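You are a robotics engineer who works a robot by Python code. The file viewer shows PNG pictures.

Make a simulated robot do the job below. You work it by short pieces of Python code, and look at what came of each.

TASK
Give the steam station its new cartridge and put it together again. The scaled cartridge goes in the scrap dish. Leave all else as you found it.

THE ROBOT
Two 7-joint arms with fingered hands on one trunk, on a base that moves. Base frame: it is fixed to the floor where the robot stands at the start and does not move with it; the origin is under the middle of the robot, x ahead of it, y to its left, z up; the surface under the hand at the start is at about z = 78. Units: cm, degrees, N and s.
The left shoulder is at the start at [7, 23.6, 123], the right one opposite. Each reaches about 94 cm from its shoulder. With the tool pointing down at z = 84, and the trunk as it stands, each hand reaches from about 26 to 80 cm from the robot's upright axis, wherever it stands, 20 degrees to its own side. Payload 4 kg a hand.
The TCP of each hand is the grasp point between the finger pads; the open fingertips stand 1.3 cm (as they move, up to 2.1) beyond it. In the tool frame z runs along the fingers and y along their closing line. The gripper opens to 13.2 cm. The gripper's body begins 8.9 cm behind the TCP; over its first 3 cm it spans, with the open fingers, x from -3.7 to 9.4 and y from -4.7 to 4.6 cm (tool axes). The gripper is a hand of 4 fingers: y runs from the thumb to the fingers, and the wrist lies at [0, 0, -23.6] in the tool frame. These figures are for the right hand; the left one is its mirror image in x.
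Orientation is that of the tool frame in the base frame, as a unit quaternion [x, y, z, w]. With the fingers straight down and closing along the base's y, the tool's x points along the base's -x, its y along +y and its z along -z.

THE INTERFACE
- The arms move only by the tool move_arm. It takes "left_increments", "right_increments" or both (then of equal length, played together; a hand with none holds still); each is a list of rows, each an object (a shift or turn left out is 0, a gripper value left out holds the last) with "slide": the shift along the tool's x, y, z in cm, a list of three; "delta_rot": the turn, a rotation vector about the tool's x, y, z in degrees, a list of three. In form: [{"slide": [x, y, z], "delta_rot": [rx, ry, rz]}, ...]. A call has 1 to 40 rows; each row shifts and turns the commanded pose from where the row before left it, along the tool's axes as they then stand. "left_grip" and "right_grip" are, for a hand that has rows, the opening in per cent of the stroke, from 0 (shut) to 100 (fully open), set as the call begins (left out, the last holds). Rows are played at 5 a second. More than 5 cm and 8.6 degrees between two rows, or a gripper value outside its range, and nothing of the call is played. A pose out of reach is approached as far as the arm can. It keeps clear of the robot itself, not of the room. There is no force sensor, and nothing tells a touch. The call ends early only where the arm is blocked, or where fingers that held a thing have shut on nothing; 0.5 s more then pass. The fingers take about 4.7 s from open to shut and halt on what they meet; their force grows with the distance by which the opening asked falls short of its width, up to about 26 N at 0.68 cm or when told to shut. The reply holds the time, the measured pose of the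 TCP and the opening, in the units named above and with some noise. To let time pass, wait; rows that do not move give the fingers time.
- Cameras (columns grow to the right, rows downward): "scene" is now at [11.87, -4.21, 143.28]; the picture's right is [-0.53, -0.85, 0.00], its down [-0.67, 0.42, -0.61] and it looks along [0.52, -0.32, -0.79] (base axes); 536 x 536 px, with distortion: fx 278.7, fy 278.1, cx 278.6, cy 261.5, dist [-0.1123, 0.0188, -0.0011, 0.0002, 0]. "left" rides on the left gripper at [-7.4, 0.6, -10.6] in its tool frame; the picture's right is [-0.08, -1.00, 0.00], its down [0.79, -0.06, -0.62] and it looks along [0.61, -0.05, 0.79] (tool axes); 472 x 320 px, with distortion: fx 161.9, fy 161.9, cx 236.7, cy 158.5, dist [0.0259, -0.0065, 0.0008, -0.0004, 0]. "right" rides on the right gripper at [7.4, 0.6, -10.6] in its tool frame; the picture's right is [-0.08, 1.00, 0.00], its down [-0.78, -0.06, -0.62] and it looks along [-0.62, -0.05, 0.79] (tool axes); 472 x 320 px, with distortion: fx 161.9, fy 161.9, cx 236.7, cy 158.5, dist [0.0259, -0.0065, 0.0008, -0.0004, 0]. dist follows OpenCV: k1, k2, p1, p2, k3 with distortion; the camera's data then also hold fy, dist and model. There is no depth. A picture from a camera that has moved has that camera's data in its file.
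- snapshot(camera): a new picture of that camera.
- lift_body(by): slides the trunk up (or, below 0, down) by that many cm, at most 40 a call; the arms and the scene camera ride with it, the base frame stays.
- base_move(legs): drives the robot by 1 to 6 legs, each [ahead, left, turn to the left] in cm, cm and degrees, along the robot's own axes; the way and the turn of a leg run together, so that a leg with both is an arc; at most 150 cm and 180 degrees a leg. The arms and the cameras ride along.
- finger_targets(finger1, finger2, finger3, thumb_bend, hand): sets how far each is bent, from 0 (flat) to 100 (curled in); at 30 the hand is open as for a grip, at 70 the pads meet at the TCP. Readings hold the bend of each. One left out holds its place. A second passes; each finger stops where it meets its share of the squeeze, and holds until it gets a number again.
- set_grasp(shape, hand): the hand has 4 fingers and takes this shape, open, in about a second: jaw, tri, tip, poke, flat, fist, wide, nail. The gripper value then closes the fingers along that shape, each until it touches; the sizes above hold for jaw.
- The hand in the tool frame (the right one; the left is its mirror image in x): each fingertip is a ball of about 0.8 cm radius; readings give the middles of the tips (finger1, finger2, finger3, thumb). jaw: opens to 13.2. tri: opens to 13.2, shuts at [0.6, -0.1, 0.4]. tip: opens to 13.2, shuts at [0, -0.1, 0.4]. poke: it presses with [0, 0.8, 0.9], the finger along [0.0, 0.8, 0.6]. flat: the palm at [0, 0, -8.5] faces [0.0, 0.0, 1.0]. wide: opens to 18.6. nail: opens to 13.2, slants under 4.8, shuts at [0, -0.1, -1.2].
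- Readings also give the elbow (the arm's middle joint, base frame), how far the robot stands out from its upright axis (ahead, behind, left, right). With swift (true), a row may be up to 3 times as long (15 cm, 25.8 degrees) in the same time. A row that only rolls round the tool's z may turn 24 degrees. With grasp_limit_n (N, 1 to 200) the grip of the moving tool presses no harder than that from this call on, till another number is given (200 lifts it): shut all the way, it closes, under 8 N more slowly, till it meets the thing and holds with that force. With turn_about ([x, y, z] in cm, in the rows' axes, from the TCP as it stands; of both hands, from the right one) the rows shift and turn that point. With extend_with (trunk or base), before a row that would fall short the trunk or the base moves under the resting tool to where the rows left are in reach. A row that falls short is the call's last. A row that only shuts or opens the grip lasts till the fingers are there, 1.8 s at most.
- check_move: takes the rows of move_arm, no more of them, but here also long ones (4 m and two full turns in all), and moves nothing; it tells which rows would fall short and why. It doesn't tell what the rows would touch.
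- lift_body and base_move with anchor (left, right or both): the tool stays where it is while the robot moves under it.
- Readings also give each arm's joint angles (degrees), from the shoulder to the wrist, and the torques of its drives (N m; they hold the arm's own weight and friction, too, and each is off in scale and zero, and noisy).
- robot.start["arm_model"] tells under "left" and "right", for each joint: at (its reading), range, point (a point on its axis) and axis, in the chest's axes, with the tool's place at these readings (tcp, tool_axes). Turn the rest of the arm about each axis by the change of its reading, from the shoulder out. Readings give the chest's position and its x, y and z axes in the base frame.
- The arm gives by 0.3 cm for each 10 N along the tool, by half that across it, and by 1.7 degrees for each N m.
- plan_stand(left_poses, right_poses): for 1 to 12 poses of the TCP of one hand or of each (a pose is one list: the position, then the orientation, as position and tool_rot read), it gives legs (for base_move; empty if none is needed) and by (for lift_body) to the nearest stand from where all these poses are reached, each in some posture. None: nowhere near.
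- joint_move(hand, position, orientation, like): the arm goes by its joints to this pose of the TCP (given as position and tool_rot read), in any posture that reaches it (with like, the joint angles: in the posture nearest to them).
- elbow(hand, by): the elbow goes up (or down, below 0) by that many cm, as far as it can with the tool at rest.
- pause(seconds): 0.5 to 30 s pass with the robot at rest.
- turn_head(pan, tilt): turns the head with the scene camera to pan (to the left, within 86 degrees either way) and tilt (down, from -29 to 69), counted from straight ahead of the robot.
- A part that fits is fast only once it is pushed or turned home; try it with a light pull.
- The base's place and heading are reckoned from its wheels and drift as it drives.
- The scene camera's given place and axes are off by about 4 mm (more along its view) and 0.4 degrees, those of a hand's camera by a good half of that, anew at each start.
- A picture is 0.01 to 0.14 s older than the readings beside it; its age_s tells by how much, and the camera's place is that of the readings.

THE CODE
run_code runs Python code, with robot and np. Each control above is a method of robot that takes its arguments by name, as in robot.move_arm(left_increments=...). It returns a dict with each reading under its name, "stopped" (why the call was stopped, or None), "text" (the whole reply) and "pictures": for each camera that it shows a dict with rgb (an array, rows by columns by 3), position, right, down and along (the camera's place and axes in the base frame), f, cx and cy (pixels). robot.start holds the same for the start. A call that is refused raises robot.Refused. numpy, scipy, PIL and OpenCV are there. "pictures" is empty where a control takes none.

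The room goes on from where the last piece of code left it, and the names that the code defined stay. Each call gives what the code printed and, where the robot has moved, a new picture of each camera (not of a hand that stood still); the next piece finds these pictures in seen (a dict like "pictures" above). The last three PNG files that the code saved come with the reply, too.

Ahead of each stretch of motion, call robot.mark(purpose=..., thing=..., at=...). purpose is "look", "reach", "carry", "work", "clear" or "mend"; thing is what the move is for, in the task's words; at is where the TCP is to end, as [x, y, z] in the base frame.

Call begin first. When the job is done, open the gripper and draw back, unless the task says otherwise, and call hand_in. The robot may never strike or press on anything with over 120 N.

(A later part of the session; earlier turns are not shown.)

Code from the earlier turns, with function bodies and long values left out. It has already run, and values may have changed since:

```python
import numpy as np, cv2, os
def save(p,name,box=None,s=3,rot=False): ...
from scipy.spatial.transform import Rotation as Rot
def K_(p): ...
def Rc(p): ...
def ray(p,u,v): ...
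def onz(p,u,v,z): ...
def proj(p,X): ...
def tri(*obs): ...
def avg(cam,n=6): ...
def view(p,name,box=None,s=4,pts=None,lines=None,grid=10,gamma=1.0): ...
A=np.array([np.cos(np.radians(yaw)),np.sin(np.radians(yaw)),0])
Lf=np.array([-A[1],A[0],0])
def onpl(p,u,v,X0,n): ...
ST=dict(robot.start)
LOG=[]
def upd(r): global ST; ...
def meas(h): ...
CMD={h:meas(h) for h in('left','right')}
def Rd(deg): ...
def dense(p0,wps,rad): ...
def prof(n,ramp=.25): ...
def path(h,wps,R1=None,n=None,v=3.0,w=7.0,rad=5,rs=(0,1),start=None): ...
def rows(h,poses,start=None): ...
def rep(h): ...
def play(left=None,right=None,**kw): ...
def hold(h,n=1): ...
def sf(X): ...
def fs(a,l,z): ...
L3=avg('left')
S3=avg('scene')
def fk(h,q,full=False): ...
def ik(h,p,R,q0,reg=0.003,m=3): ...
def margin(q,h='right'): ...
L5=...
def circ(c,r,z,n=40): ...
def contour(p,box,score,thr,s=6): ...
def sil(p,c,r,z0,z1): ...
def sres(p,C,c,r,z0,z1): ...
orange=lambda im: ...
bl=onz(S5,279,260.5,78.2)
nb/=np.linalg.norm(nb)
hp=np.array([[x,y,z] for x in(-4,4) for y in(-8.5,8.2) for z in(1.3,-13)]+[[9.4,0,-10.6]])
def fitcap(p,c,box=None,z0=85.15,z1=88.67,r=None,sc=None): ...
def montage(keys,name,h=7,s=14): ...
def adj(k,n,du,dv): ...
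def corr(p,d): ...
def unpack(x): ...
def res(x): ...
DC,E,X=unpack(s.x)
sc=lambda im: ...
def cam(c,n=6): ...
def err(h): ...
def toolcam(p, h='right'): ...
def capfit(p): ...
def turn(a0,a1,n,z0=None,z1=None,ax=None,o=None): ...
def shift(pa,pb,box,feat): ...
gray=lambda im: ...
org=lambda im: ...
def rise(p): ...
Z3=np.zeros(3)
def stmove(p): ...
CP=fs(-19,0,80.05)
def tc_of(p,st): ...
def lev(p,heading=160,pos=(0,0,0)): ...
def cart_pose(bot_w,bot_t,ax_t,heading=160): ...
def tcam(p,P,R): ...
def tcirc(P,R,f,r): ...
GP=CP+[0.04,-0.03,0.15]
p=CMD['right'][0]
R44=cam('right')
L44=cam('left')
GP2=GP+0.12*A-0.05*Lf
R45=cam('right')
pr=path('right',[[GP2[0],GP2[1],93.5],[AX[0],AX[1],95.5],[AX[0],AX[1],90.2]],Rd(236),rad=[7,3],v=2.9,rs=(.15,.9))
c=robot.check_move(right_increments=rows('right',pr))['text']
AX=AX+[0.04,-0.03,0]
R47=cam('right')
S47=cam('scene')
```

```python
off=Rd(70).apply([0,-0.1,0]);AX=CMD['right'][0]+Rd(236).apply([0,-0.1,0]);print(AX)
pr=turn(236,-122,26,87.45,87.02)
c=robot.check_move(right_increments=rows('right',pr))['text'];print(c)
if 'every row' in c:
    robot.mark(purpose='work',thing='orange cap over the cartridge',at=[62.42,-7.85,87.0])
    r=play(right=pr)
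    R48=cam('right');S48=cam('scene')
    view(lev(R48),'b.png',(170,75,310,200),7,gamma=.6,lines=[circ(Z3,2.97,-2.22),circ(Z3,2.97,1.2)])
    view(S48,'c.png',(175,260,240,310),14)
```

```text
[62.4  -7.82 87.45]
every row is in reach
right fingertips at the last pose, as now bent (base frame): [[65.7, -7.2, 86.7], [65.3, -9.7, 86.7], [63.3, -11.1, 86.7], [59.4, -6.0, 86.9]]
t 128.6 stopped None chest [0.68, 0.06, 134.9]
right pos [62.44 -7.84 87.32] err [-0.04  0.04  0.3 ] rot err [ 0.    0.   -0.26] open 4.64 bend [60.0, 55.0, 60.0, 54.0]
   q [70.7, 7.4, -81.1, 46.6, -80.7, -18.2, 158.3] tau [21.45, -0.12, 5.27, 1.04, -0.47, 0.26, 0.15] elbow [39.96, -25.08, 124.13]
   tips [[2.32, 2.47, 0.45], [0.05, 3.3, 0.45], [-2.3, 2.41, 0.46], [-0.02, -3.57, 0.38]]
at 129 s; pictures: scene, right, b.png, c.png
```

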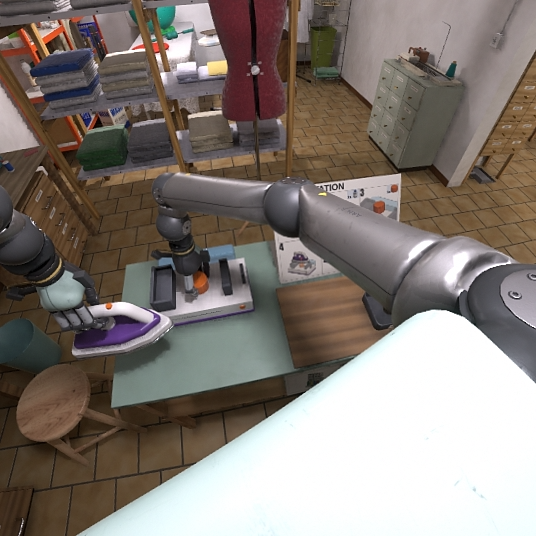

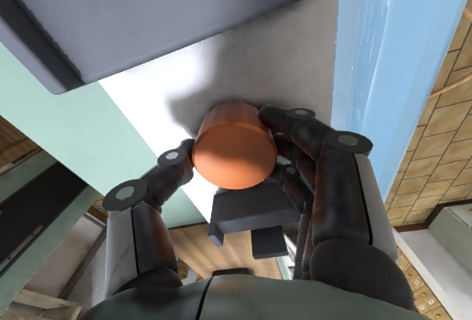

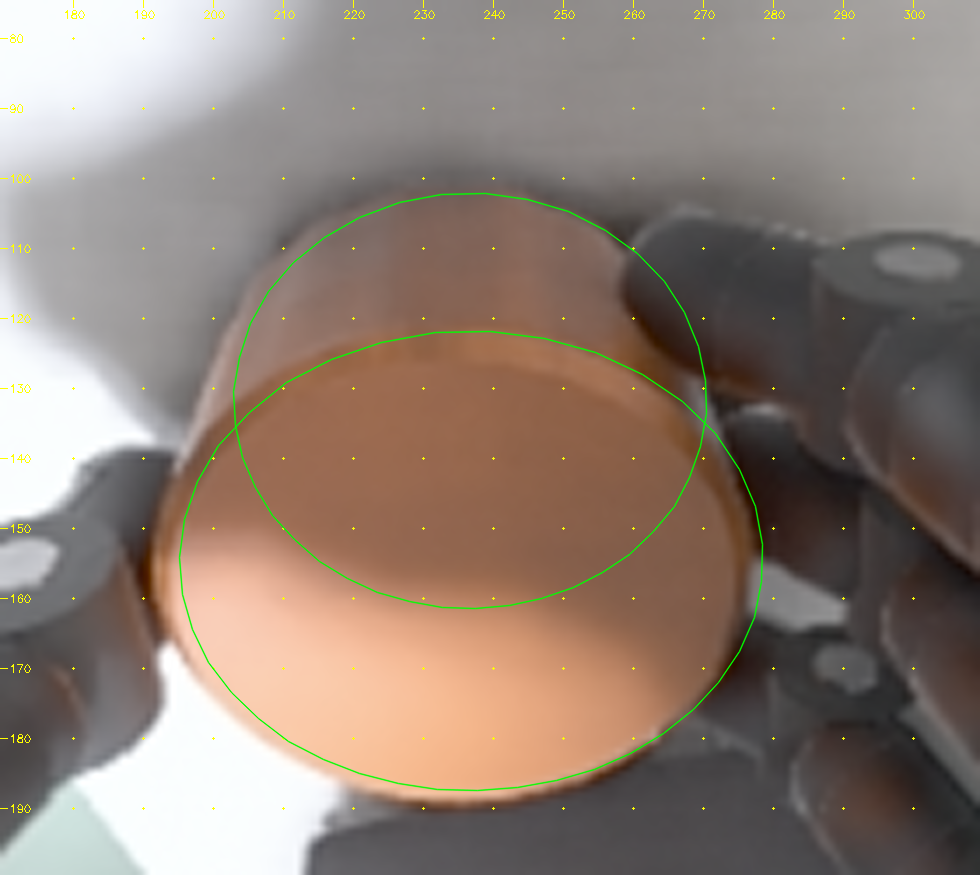

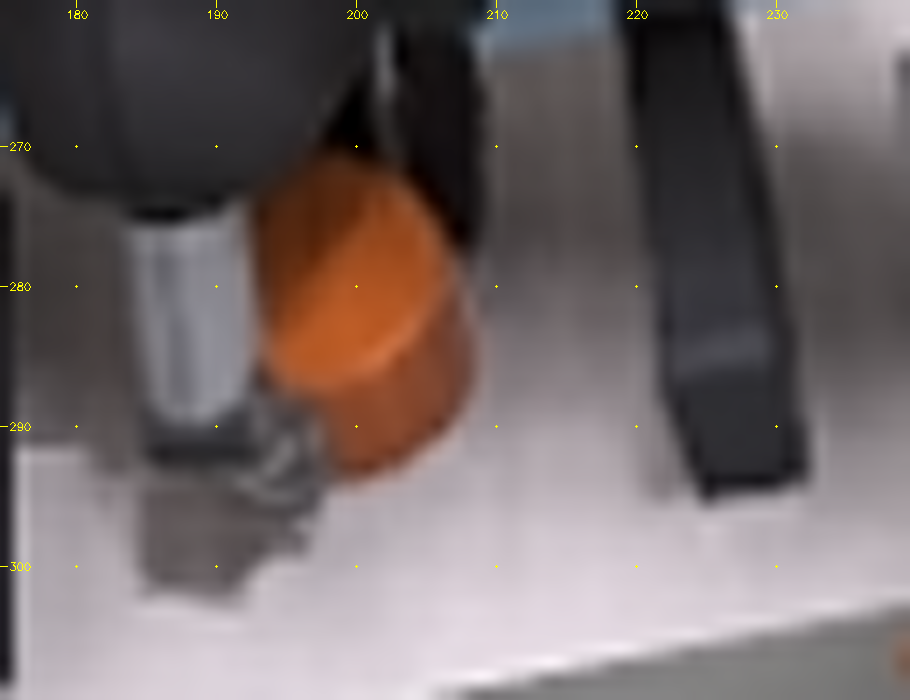

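```python
r=play(right=path('right',[[AX[0],AX[1],87.3]],n=4),right_grip=54)
if ST['right_opening']<6.7: r=play(right=hold('right'),right_grip=54)
pr=turn(-122,236,23,o=Z3)
c=robot.check_move(right_increments=rows('right',pr))['text'];print(c)
if 'every row' in c and ST['right_opening']>6.7:
    r=play(right=pr)
    R49=cam('right');S49=cam('scene')
    view(lev(R49),'a.png',(170,75,310,200),7,gamma=.6,lines=[circ(Z3,2.97,-2.22),circ(Z3,2.97,1.2)])
    if not r['stopped']:
        r=play(right=hold('right'),right_grip=0)
        R50=cam('right')
        r=play(right=turn(236,-30,19,87.2,86.85,o=Z3));ang=-30
        R51=cam('right');S51=cam('scene')
        view(lev(R51),'b.png',(170,75,310,200),7,gamma=.6,lines=[circ(Z3,2.97,-2.22),circ(Z3,2.97,1.2)])
        view(S51,'c.png',(175,260,240,310),14)
```

```text
t 130.9 stopped None chest [0.7, 0.07, 134.96]
right pos [62.33 -7.8  87.47] err [-0.07  0.02  0.17] rot err [0.09 0.31 0.25] open 7.19 bend [48.0, 48.0, 48.0, 48.0]
   q [70.8, 7.5, -81.0, 46.9, -81.0, -17.9, 158.2] tau [23.9, -0.22, 6.55, 1.81, 0.01, 0.12, 0.15] elbow [39.99, -25.32, 124.17]
   tips [[2.35, 4.34, 0.5], [0.02, 4.45, 0.45], [-2.35, 4.42, 0.51], [0.02, -4.61, 0.42]]
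every row is in reach
right fingertips at the last pose, as now bent (base frame): [[67.3, -8.4, 87.0], [66.0, -10.3, 87.0], [64.7, -12.2, 87.0], [58.5, -5.2, 87.1]]
t 136.0 stopped None chest [0.65, 0.11, 135.1]
right pos [62.29 -7.76 87.49] err [-0.11  0.06  0.19] rot err [ 0.21 -0.15  0.46] open 7.19 bend [48.0, 48.0, 48.0, 48.0]
   q [93.6, 1.7, -137.1, 63.3, -47.0, 22.2, -167.3] tau [23.88, 0.48, 4.81, -4.77, -0.04, 0.22, 0.15] elbow [41.91, -22.4, 135.18]
   tips [[2.35, 4.34, 0.5], [0.02, 4.45, 0.45], [-2.35, 4.42, 0.51], [0.02, -4.61, 0.42]]
t 138.5 stopped None chest [0.66, 0.1, 135.1]
right pos [62.34 -7.85 87.47] err [-0.06 -0.03  0.17] rot err [ 0.05 -0.1   0.21] open 4.71 bend [59.0, 54.0, 59.0, 54.0]
   q [93.5, 1.6, -137.2, 63.1, -47.1, 22.2, -167.2] tau [26.01, 0.38, 6.29, -4.76, 0.51, 0.01, 0.12] elbow [41.97, -22.32, 134.77]
   tips [[2.33, 2.7, 0.5], [0.01, 3.53, 0.47], [-2.28, 2.72, 0.48], [-0.01, -3.5, 0.26]]
t 142.6 stopped None chest [0.62, 0.06, 135.09]
right pos [62.43 -7.76 87.13] err [0.03 0.06 0.28] rot err [ 0.25  0.05 -0.02] open 4.7 bend [59.0, 54.0, 59.0, 54.0]
   q [72.9, 7.7, -87.7, 48.2, -78.1, -12.4, 68.8] tau [23.85, -1.7, 7.55, 1.3, 0.71, 0.46, 0.11] elbow [40.29, -25.25, 124.6]
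   tips [[2.33, 2.7, 0.5], [0.01, 3.53, 0.47], [-2.28, 2.72, 0.48], [-0.01, -3.5, 0.26]]
at 143 s; pictures: scene, right, a.png, b.png, c.png
```

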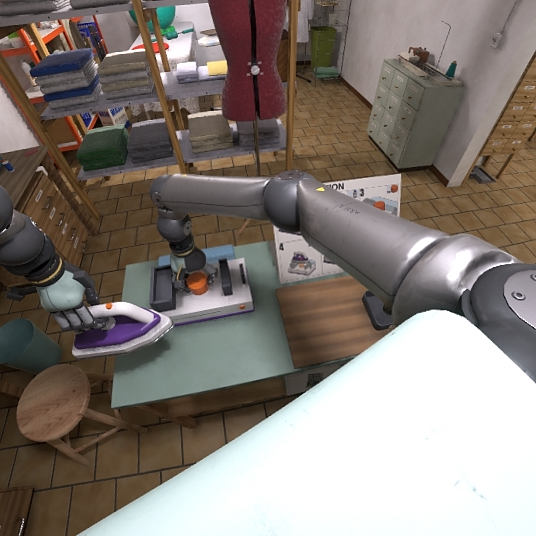

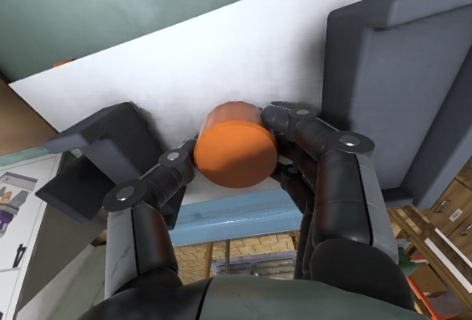

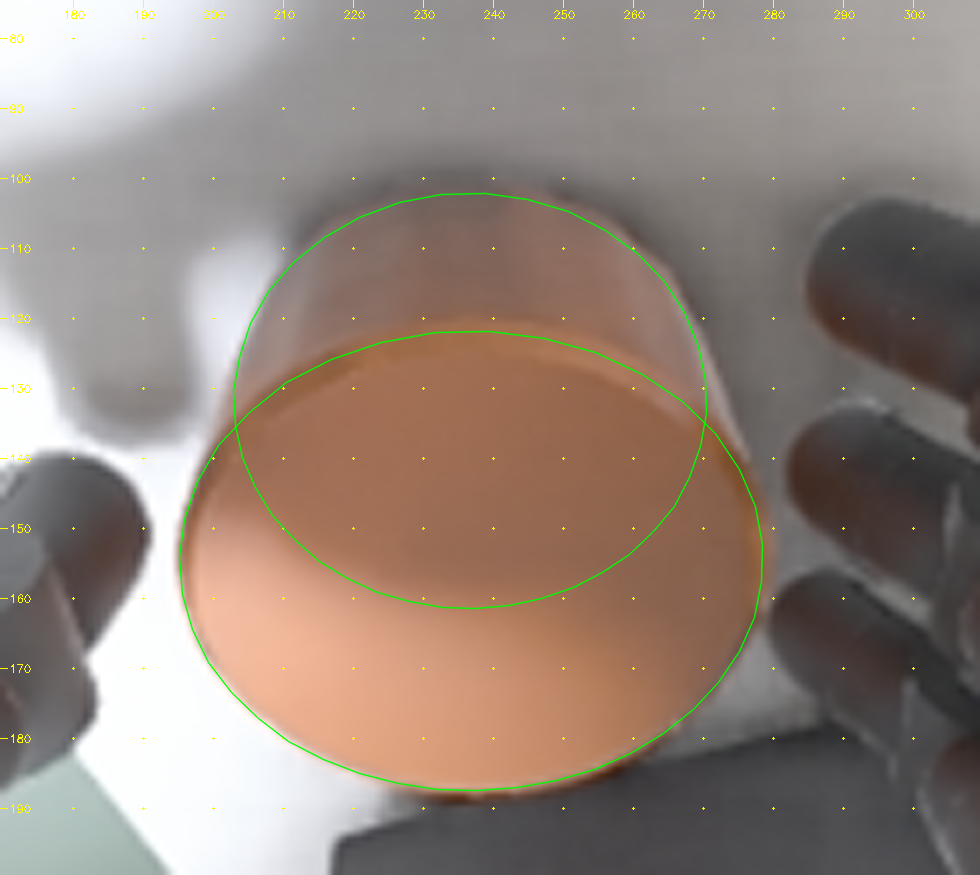

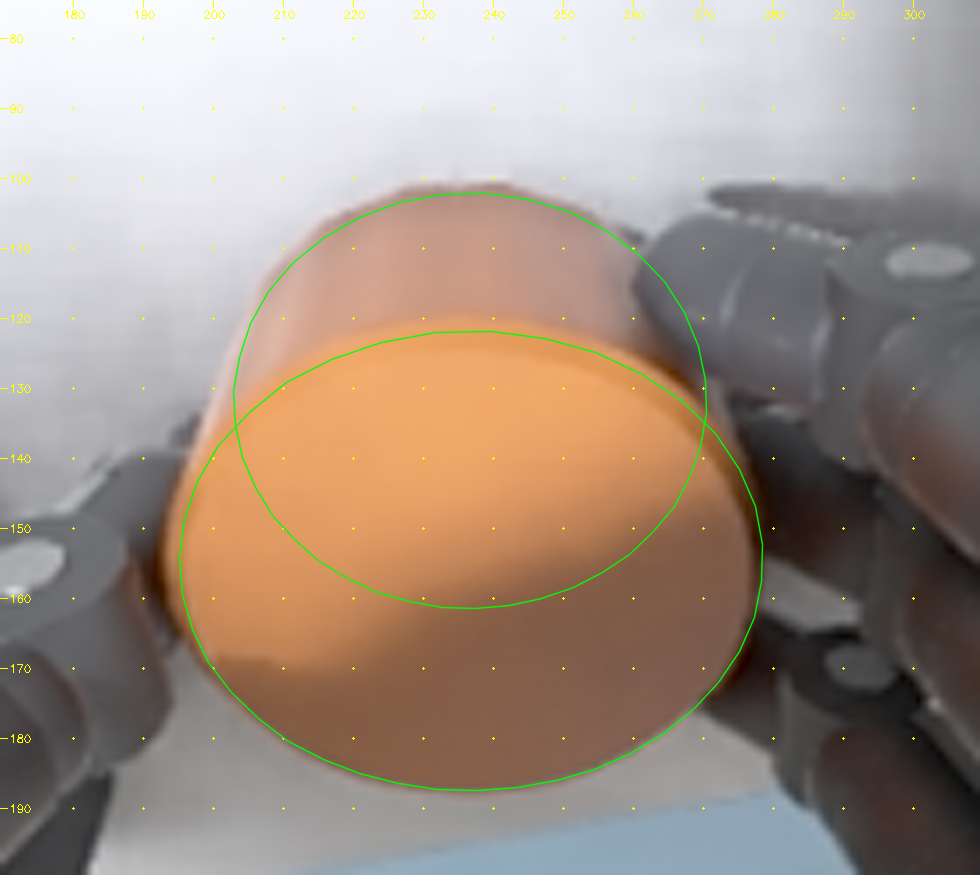

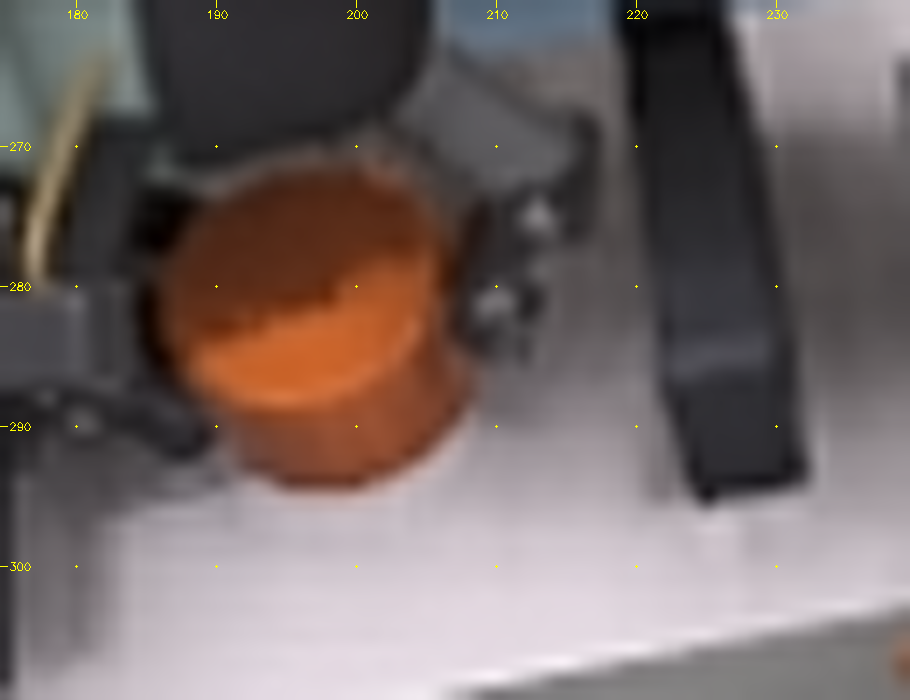

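```python
print(robot.check_move(right_increments=rows('right',turn(ang,-134,12,o=Z3)))['text'])
PIC=[]
for a1,n in[(-70,4),(-98,3),(-118,3),(-132,3)]:
    z=CMD['right'][0][2]
    r=play(right=turn(ang,a1,n,z,z-0.3*(ang-a1)/360,o=Z3));ang=a1
    PIC.append(cam('right',3));print('total',358+236-ang)
    if r['stopped'] or ST['right_joint torques'][6]>0.45: break
S52=cam('scene');print(stmove(S52))
view(lev(PIC[-1]),'b.png',(170,75,310,200),7,gamma=.6)
view(S52,'c.png',(175,260,240,310),14)
```

```text
every row is in reach
right fingertips at the last pose, as now bent (base frame): [[65.9, -8.0, 86.6], [64.8, -10.2, 86.6], [62.7, -11.3, 86.6], [59.8, -5.4, 86.8]]
t 143.7 stopped None chest [0.65, 0.02, 135.08]
right pos [62.41 -7.76 87.1 ] err [0.01 0.06 0.28] rot err [ 0.19 -0.13  0.11] open 4.7 bend [59.0, 54.0, 59.0, 54.0]
   q [72.8, 7.9, -87.6, 48.5, -78.0, -12.7, 108.9] tau [24.7, -1.46, 7.22, 0.58, 0.92, 0.14, 0.16] elbow [40.27, -25.39, 124.58]
   tips [[2.33, 2.7, 0.5], [0.01, 3.53, 0.47], [-2.28, 2.72, 0.48], [-0.01, -3.5, 0.26]]
total 664
t 144.6 stopped None chest [0.67, -0.0, 135.06]
right pos [62.34 -7.69 87.06] err [-0.06  0.13  0.27] rot err [-0.02 -0.32 -0.03] open 4.69 bend [59.0, 54.0, 59.0, 54.0]
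   q [72.2, 7.7, -86.0, 48.1, -78.8, -14.4, 136.4] tau [25.24, -1.29, 7.75, 0.76, 1.08, -0.1, 0.15] elbow [40.31, -25.21, 124.7]
   tips [[2.34, 2.57, 0.5], [-0.01, 3.41, 0.44], [-2.25, 2.67, 0.56], [-0.01, -3.5, 0.26]]
total 692
t 145.5 stopped None chest [0.66, 0.03, 135.06]
right pos [62.33 -7.69 87.05] err [-0.07  0.13  0.27] rot err [-0.24 -0.28  0.42] open 4.69 bend [59.0, 54.0, 59.0, 54.0]
   q [70.6, 7.3, -81.8, 46.8, -80.3, -18.1, 154.1] tau [24.94, -0.82, 7.32, 0.67, 1.0, -0.22, 0.41] elbow [39.8, -24.92, 124.14]
   tips [[2.34, 2.57, 0.5], [-0.01, 3.41, 0.44], [-2.27, 2.69, 0.52], [-0.01, -3.5, 0.26]]
total 712
t 146.5 stopped None chest [0.7, 0.04, 135.06]
right pos [62.29 -7.7  87.04] err [-0.11  0.12  0.28] rot err [-0.16 -0.2   1.54] open 4.7 bend [59.0, 54.0, 59.0, 54.0]
   q [69.5, 7.6, -78.8, 47.0, -81.2, -20.7, 166.2] tau [23.91, 1.36, 6.43, 0.82, 0.6, 0.07, 0.96] elbow [39.66, -25.29, 123.45]
   tips [[2.34, 2.57, 0.5], [-0.02, 3.51, 0.52], [-2.27, 2.69, 0.52], [-0.01, -3.5, 0.26]]
total 726
[array([0.65, 0.15]), array([ 0.65, -0.52]), array([0.25, 0.01]), array([ 0.31, -0.01]), array([-0.87,  0.14])]
at 146 s; pictures: scene, right, b.png, c.png
```

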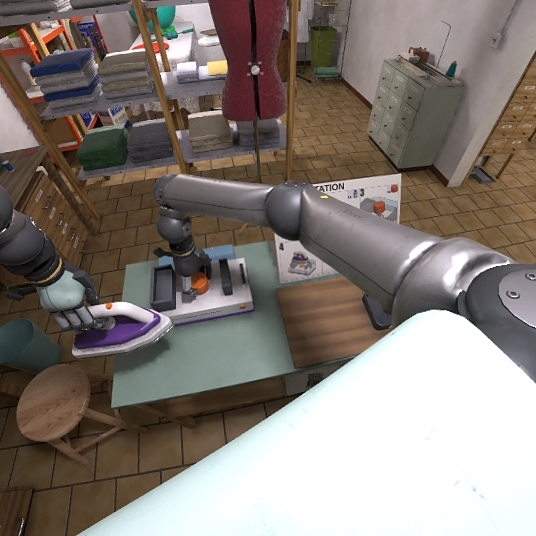

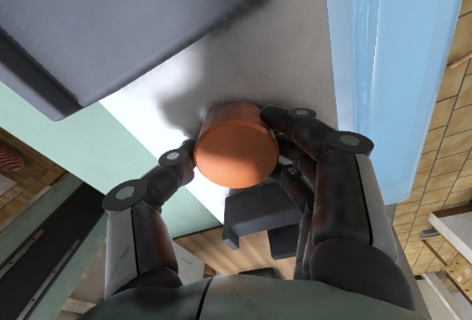

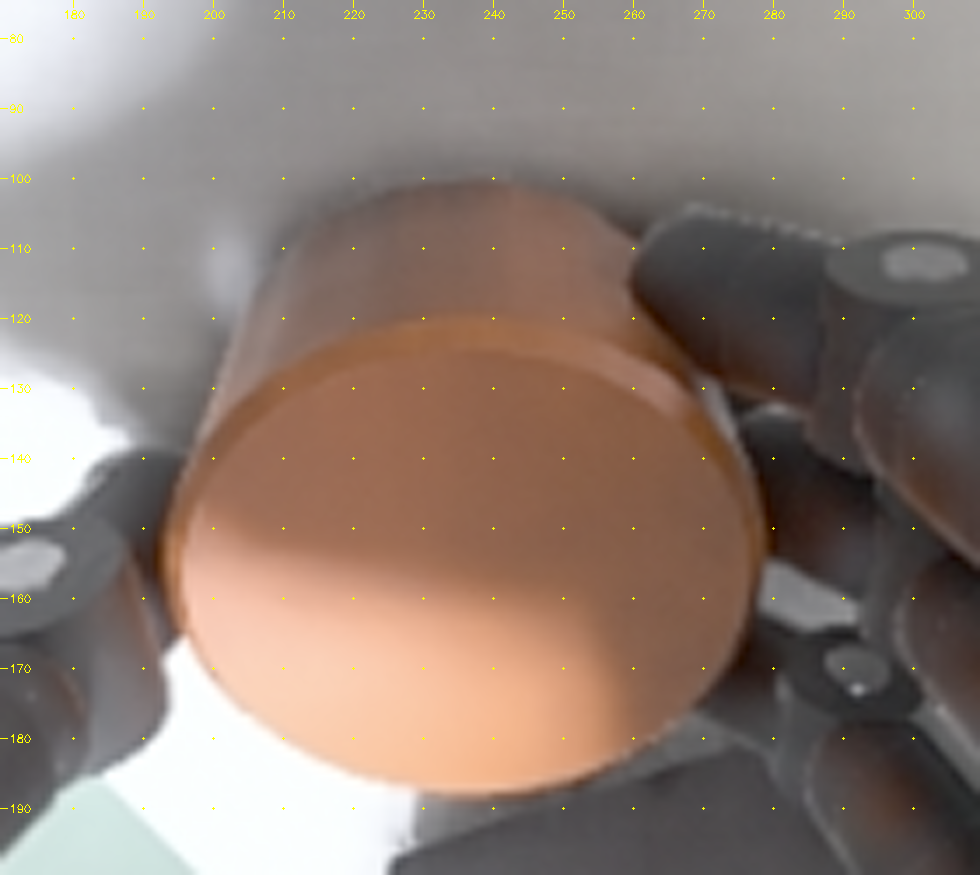

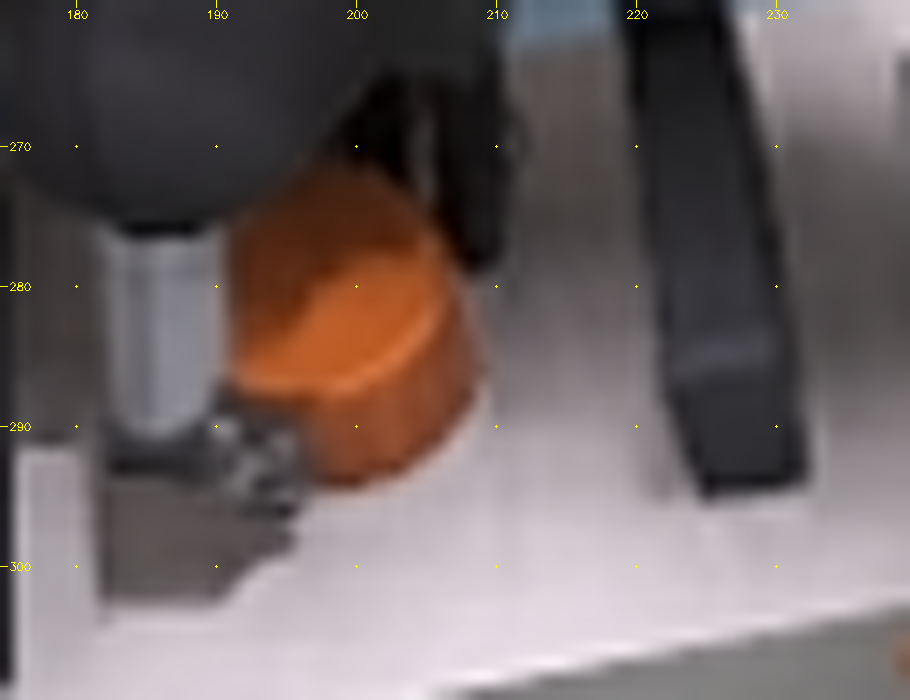

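```python
r=play(right=turn(ang,ang+1.5,3,None,87.4,o=Z3));ang+=1.5
R53=cam('right',3)
OUT=np.array([41,-30,101.])
pr=path('right',[[AX[0],AX[1],99.5],OUT],Rd(-50),rad=6,v=3.2,rs=(.15,1))
print(robot.check_move(right_increments=rows('right',pr))['text'])
for p,R in pr: print(sf(p),round(float(np.min((R.apply(hp)+p-bl)@nb)),1))
```

```text
t 147.5 stopped None chest [0.94, 0.09, 134.9]
right pos [62.37 -7.77 87.18] err [-0.03  0.05 -0.22] rot err [-0.1  -0.05  1.07] open 4.7 bend [59.0, 54.0, 59.0, 54.0]
   q [69.6, 7.7, -78.8, 47.4, -81.5, -20.7, 165.7] tau [30.91, -1.96, 9.01, 2.95, 0.31, 0.64, 0.62] elbow [39.84, -24.95, 123.32]
   tips [[2.34, 2.57, 0.5], [-0.02, 3.51, 0.52], [-2.27, 2.69, 0.52], [-0.01, -3.5, 0.26]]
right hand would fall short: row 4 (row 4: joint 5, 7 at its end (1 is at the shoulder); short by 1.3 cm and 0.0 degrees; another posture of the arm reaches the last pose; with extend_with the robot looks for a place from which the rows are in reach)
right fingertips at the last pose, as now bent (base frame): [[41.5, -26.6, 100.7], [43.6, -27.8, 100.7], [44.5, -30.1, 100.7], [38.3, -32.3, 100.9]]
[-0.38 14.29 87.95] -3.2
[-0.38 14.29 89.14] -2.6
[-0.38 14.29 90.97] -1.7
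[-0.38 14.29 93.43] -0.5
[-0.55 13.9  96.26] 1.2
[-1.22 12.41 98.57] 3.1
[-2.29 10.   99.64] 4.9
[-3.45  7.38 99.87] 5.8
[ -4.62   4.76 100.01] 6.6
[ -5.78   2.13 100.15] 7.5
[ -6.95  -0.49 100.29] 8.6
[ -8.12  -3.11 100.43] 9.7
[ -9.28  -5.74 100.57] 10.9
[-10.45  -8.36 100.71] 12.3
[-11.45 -10.61 100.83] 13.5
[-12.19 -12.28 100.92] 14.5
[-12.68 -13.36 100.97] 15.1
[-12.9  -13.87 101.  ] 15.4
at 147 s; pictures: scene
```

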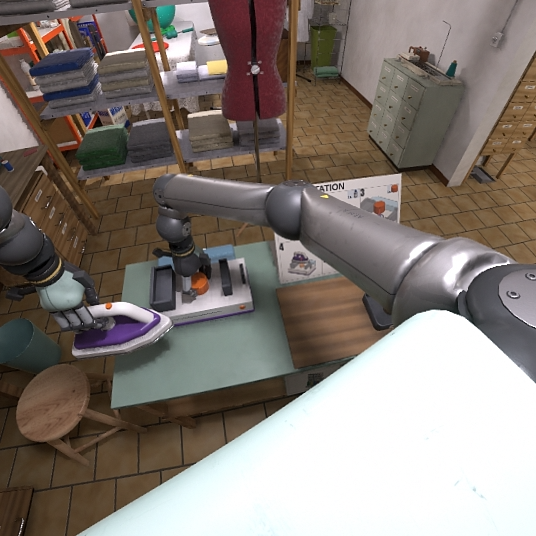

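```python
robot.mark(purpose='clear',thing='orange cap over the cartridge',at=[float(v) for v in OUT])
r=play(right=hold('right'),right_grip=55)
R54=cam('right',3)
pr=path('right',[[AX[0],AX[1],99.5],OUT],Rd(0),rad=6,v=3.2,w=8,rs=(0,1))
c=robot.check_move(right_increments=rows('right',pr))['text'];print(len(pr),c)
if 'every row' in c and ST['right_opening']>6.7:
    r=play(right=pr)
    S55=cam('scene',10);R55=cam('right')
    view(S55,'a.png',(175,260,240,310),14)
    view(lev(R54),'b.png',(170,75,310,200),7,gamma=.6,lines=[circ(Z3,2.97,-2.22),circ(Z3,2.97,1.2)])
    print(rise(S55),stmove(S55))
```

```text
t 149.3 stopped None chest [0.72, 0.01, 134.91]
right pos [62.23 -7.9  87.72] err [-0.17 -0.08  0.32] rot err [-0.05  0.1   0.15] open 7.32 bend [48.0, 48.0, 48.0, 49.0]
   q [69.8, 7.7, -78.4, 47.3, -82.1, -20.5, 166.5] tau [24.22, -0.7, 6.32, 1.72, 0.0, 0.19, 0.09] elbow [40.21, -25.32, 123.75]
   tips [[2.2, 4.34, 0.56], [0.0, 4.54, 0.57], [-2.26, 4.3, 0.46], [0.11, -4.68, 0.36]]
22 every row is in reach
right fingertips at the last pose, as now bent (base frame): [[38.6, -25.6, 100.5], [40.9, -25.5, 100.6], [43.2, -25.6, 100.6], [41.0, -34.7, 100.8]]
t 154.9 stopped None chest [0.59, -0.05, 135.16]
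right pos [ 41.03 -30.   101.24] err [0.03 0.   0.24] rot err [0.11 0.   0.11] open 7.32 bend [48.0, 48.0, 48.0, 49.0]
   q [114.3, 60.2, -124.9, 127.5, -72.0, 1.0, 63.7] tau [13.71, -4.05, 7.89, -0.72, 0.04, 0.17, 0.11] elbow [25.57, -52.24, 141.51]
   tips [[2.2, 4.34, 0.56], [0.0, 4.54, 0.57], [-2.26, 4.3, 0.46], [0.11, -4.68, 0.36]]
(array([0.18, 0.36]), np.float64(-0.18489442819855723)) [array([-0.08,  0.17]), array([0.39, 0.54]), array([0.22, 0.42]), array([0.32, 0.15]), array([-0.14,  0.23])]
at 155 s; pictures: scene, right, a.png, b.png
```

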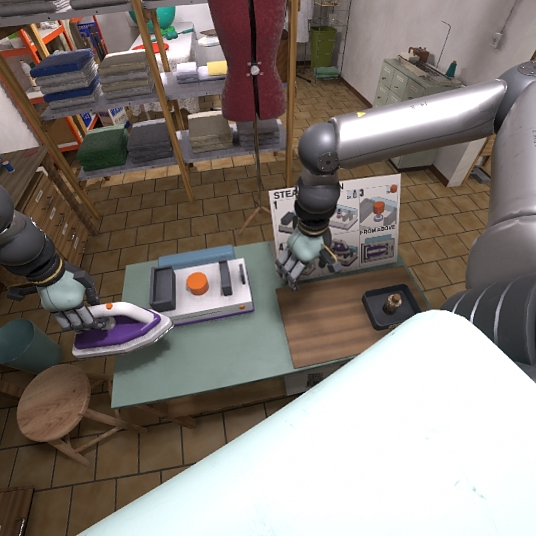

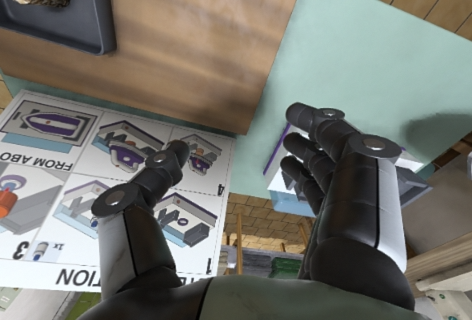

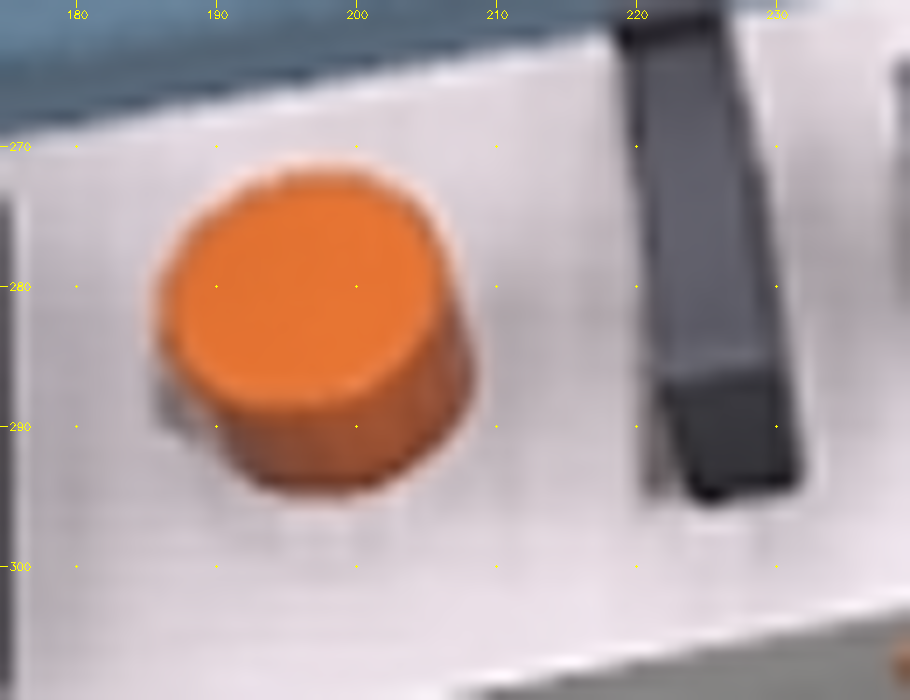

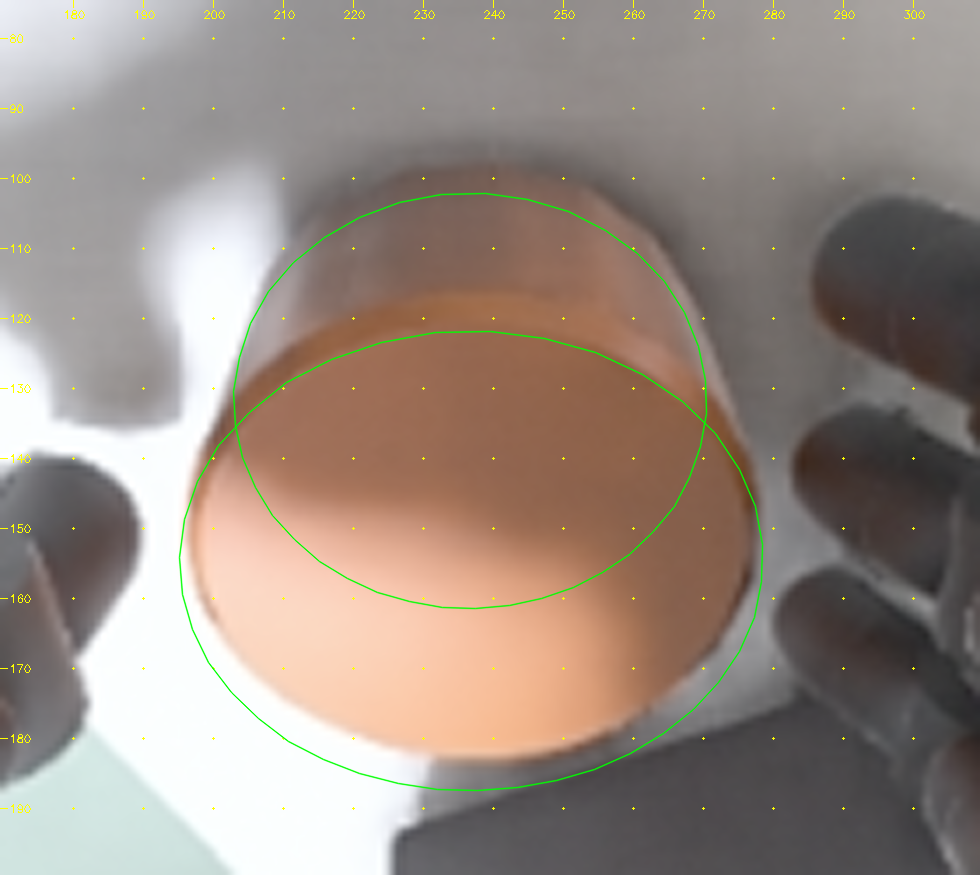

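```python
print([l['left_position'] for l in LOG[-5:]],[(Rot.from_quat(l['left_tool_rot'])*Rd(70).inv()).as_rotvec(degrees=True) for l in LOG[-3:]],CMD['left'][0])
CMD['left']=(meas('left')[0],Rd(70))
RI=Rd(70)*Rot.from_euler('y',1.3,degrees=True)
PI=np.array([63.0,-5.3,99.55])-0.05*Lf
pl=path('left',[PI+[0,0,5.2],PI+[0,0,2.4]],RI,rad=2.5,v=2.6,rs=(0,.8))
for p,R in pl: print(sf(p))
c=robot.check_move(left_increments=rows('left',pl+[(PI,RI)]))['text'];print(c)
if 'every row' in c:
    robot.mark(purpose='carry',thing='iron of the steam station',at=[float(v) for v in PI])
    r=play(left=pl)
    L56=cam('left');S56=cam('scene',8);R56=cam('right')
    view(L56,'a.png',(160,0,340,110),7,gamma=.7)
    view(L3,'b.png',(160,0,340,110),7,gamma=.7)
    view(S56,'c.png',(135,215,265,335),8)
```

```text
[[53.92, 15.24, 104.2], [53.93, 15.24, 104.17], [54.12, 15.17, 104.12], [54.02, 15.19, 104.22], [54.01, 15.17, 104.17]] [array([-0.03, -0.16, -0.04]), array([-0.03, -0.16, -0.04]), array([-0.03, -0.16, -0.04])] [ 54.12  15.1  104.1 ]
[-15.74  32.63 104.18]
[-14.86  31.7  104.22]
[-13.47  30.25 104.27]
[-11.84  28.54 104.33]
[-10.21  26.83 104.39]
[ -8.58  25.12 104.45]
[ -6.95  23.41 104.51]
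[ -5.32  21.7  104.58]
[ -3.69  19.99 104.64]
[ -2.06  18.28 104.67]
[ -0.9   17.06 103.73]
[ -0.68  16.83 102.5 ]
[ -0.67  16.82 101.95]
every row is in reach
left fingertips at the last pose, as now bent (base frame): [[62.3, -2.8, 99.0], [61.6, -4.9, 99.1], [60.8, -7.1, 99.1], [64.9, -6.1, 99.3]]
t 158.6 stopped None chest [0.59, -0.2, 135.09]
left pos [ 63.08  -5.33 101.93] err [ 0.1   0.02 -0.02] rot err [-0.06 -0.22 -0.04] open 1.92 bend [66.0, 66.0, 66.0, 63.0]
   q [102.4, -12.5, -127.0, 50.4, -63.6, 34.7, -42.6] tau [30.8, 2.5, 5.89, -6.98, 0.0, 0.03, -0.01] elbow [40.03, 13.48, 140.65]
   tips [[-2.32, 1.49, 0.52], [-0.01, 1.51, 0.5], [2.4, 1.49, 0.49], [0.01, -2.11, 0.24]]
at 159 s; pictures: scene, left, a.png, b.png, c.png
```

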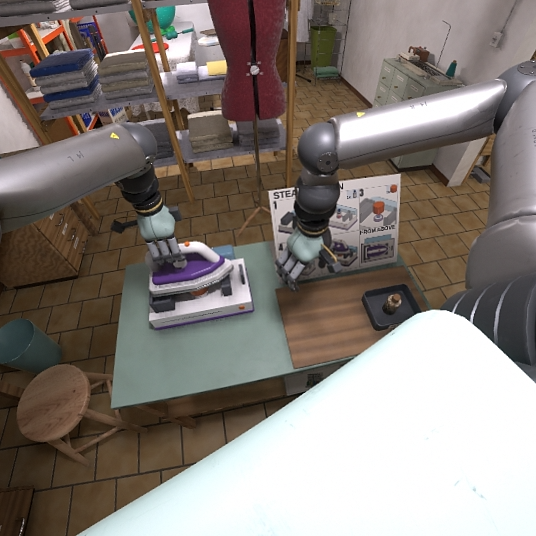

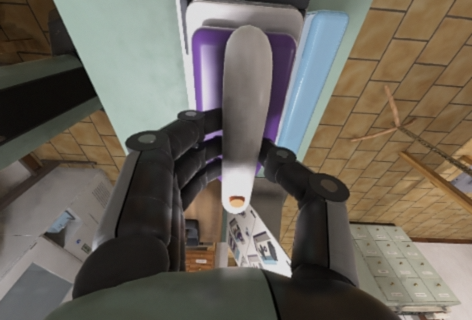

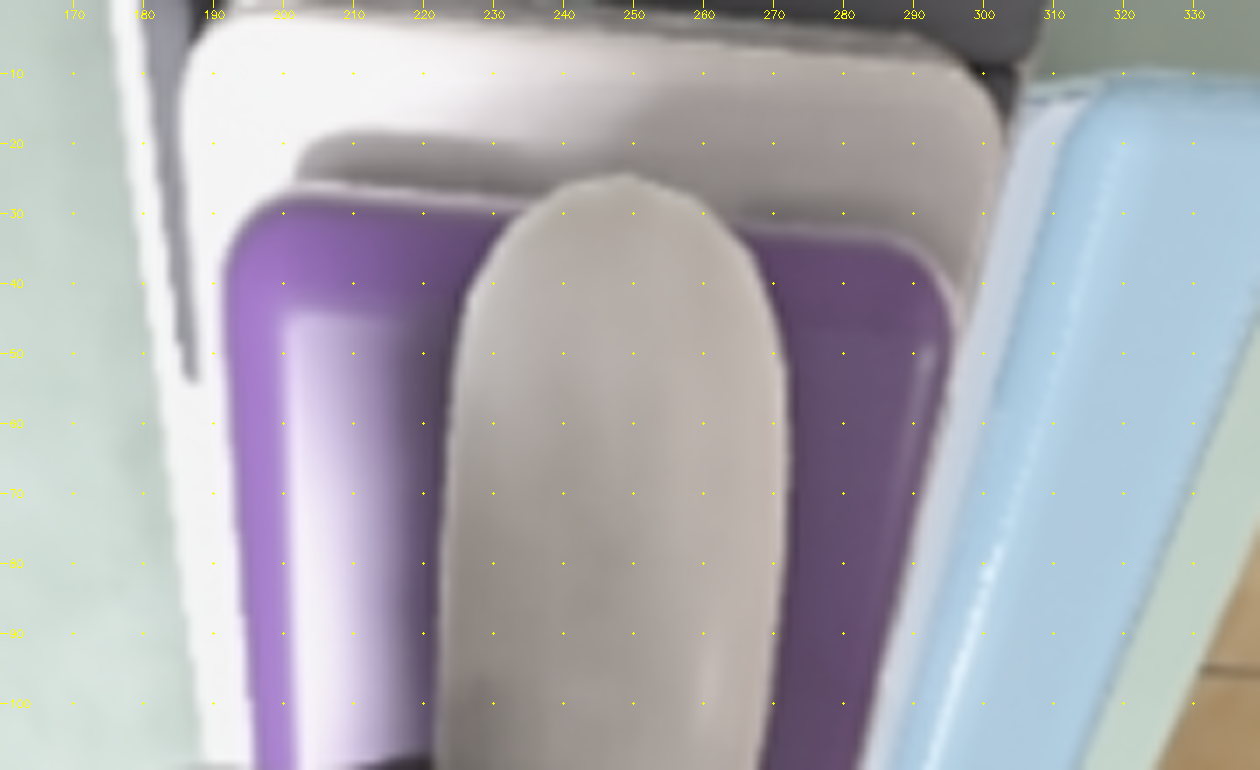

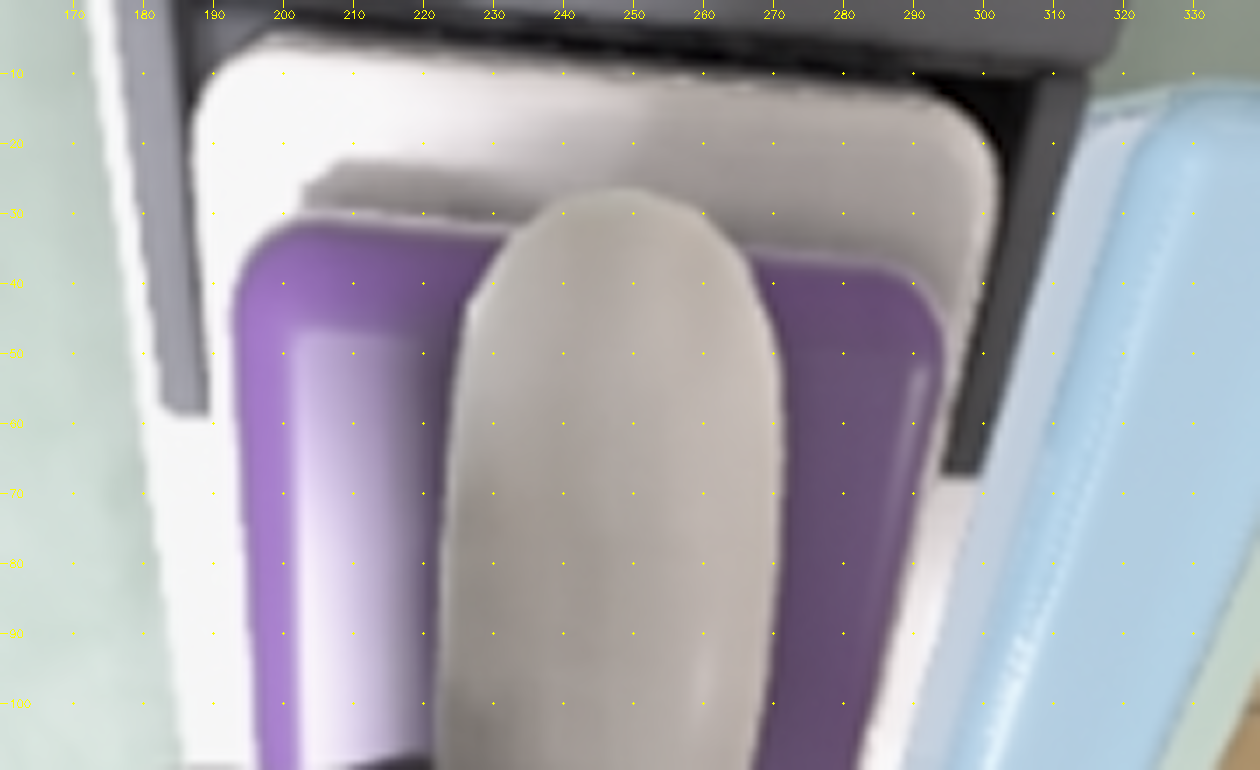

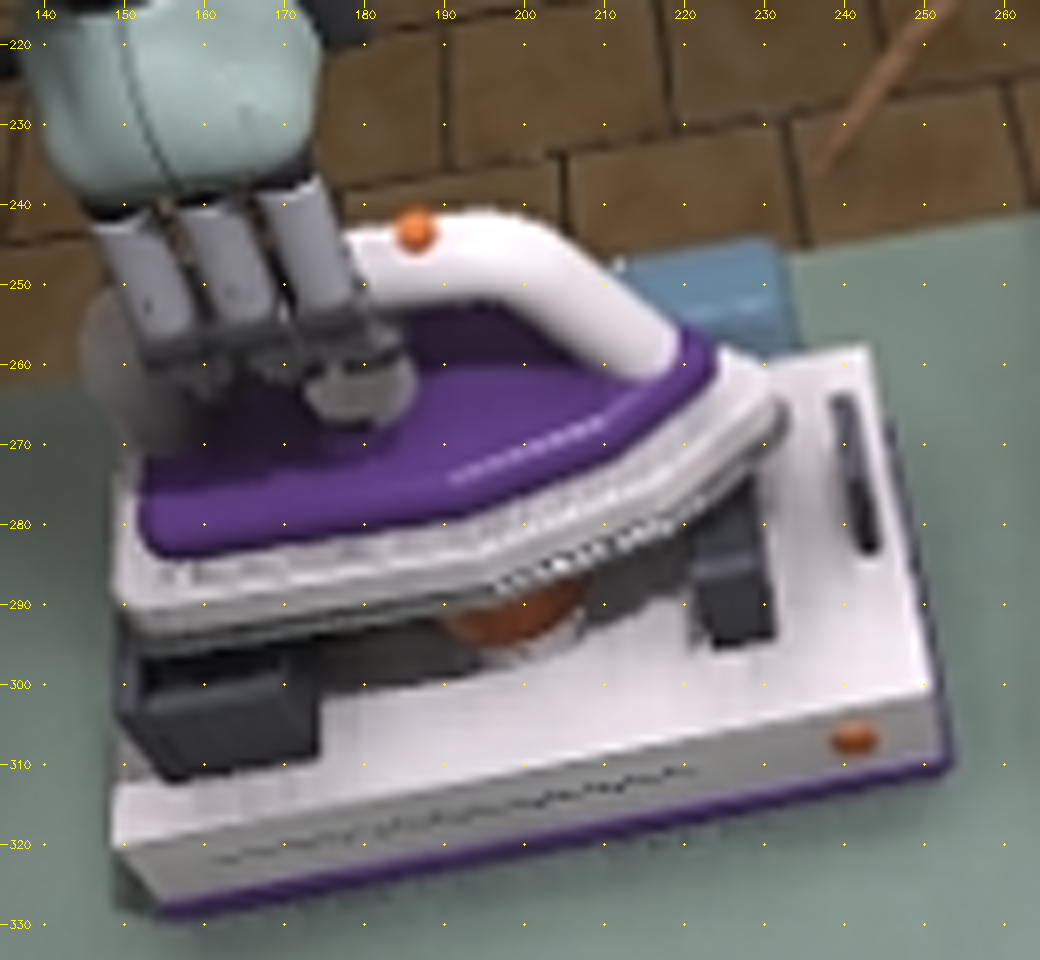

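```python
L3c=corr(L3,DC['L'])
for nm,a,b,z,dz in[('lip end',(182.5,58.5),(185.8,54),89.6,0),('back lip far',(315,10),(305,9),89.8,0),('tank',(335,10.8),(324,9.5),88,0),('white L',(187,21),(185.5,17),90.8,2.4),('white R',(302,25),(302.5,21),90.8,2.4),('white rear',(245,9.7),(245,5),91,2.4),('purple L',(192.8,45),(191.3,42),93,2.4),('purple R',(294.5,50),(295.3,46),93,2.4),('purple rear',(215,31.7),(215,28.3),93,2.4),('btn',(236,202),(236.4,201.3),101.8,2.4)]:
    x,y=sf(onz(L3c,*a,z)),sf(onz(L56,*b,z+dz));print(nm,x,y,(y-x)[:2])
S3c=corr(S3,DC['S'])
for nm,a,b,z,dz in[('tip',(228.7,245),(233,267),89,2.4),('btn',(175.2,214.2),(186.3,243),101.8,2.4),('corner',(246.3,277.2),(250.5,301),84.75,0),('heel',(135,268),(149.3,290),90.8,2.4),('rest',(130,278),(149.2,302.5),89.8,0)]:
    x,y=sf(onz(S3c,*a,z)),sf(onz(S56,*b,z+dz));print(nm,x,y,(y-x)[:2])
```

```text
lip end [-6.87 21.13 89.6 ] [-6.9  21.07 89.6 ] [-0.03 -0.07]
back lip far [ 5.82 25.98 89.8 ] [ 5.72 25.94 89.8 ] [-0.1  -0.04]
tank [ 8.46 26.24 88.  ] [ 8.35 26.17 88.  ] [-0.1  -0.06]
white L [-5.76 24.25 90.8 ] [-5.66 24.36 93.2 ] [0.1  0.11]
white R [ 4.68 24.82 90.8 ] [ 4.75 24.92 93.2 ] [0.06 0.1 ]
white rear [-0.63 25.41 91.  ] [-0.51 25.54 93.4 ] [0.12 0.13]
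purple L [-4.92 22.69 93.  ] [-4.85 22.81 95.4 ] [0.07 0.11]
purple R [ 3.92 23.05 93.  ] [ 4.02 23.23 95.4 ] [0.1  0.18]
purple rear [-3.01 23.75 93.  ] [-2.84 23.87 95.4 ] [0.17 0.12]
btn [ -0.37  12.9  101.8 ] [ -0.22  12.93 104.2 ] [0.15 0.03]
tip [-0.62  2.81 89.  ] [-0.29  2.97 91.4 ] [0.33 0.17]
btn [ -0.77  12.69 101.8 ] [ -0.4   12.81 104.2 ] [0.37 0.11]
corner [-8.42 -0.21 84.75] [-8.34 -0.25 84.75] [ 0.08 -0.04]
heel [-4.58 25.4  90.8 ] [-4.56 25.58 93.2 ] [0.03 0.19]
rest [-6.52 26.81 89.8 ] [-6.22 26.78 89.8 ] [ 0.3  -0.04]
at 159 s; pictures: none, as the robot has not moved
```

```python
PI2=PI-0.18*A-0.2*Lf
pl=[(PI+(PI2-PI)*f+[0,0,dz],RI) for f,dz in[(.5,2.1),(1,1.65),(1,1.15),(1,.65),(1,.25),(1,-.05),(1,-.25)]]
r=play(left=pl)
L57=cam('left');S57=cam('scene',8)
view(L57,'a.png',(160,0,340,110),7,gamma=.7)
view(S57,'c.png',(135,215,265,335),8)
```

```text
t 160.5 stopped None chest [0.59, -0.21, 135.08]
left pos [62.66 -5.57 99.18] err [-0.09 -0.1  -0.12] rot err [-0.38 -0.16 -0.04] open 1.44 bend [70.0, 70.0, 70.0, 66.0]
   q [99.6, -12.4, -127.2, 50.4, -61.9, 32.3, -41.9] tau [30.22, 2.99, 6.05, -5.94, 0.02, -0.16, 0.07] elbow [40.17, 13.77, 138.93]
   tips [[-2.3, 0.88, 0.27], [0.04, 1.0, 0.28], [2.28, 0.88, 0.31], [-0.02, -1.12, 0.01]]
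at 161 s; pictures: scene, left, a.png, c.png
```

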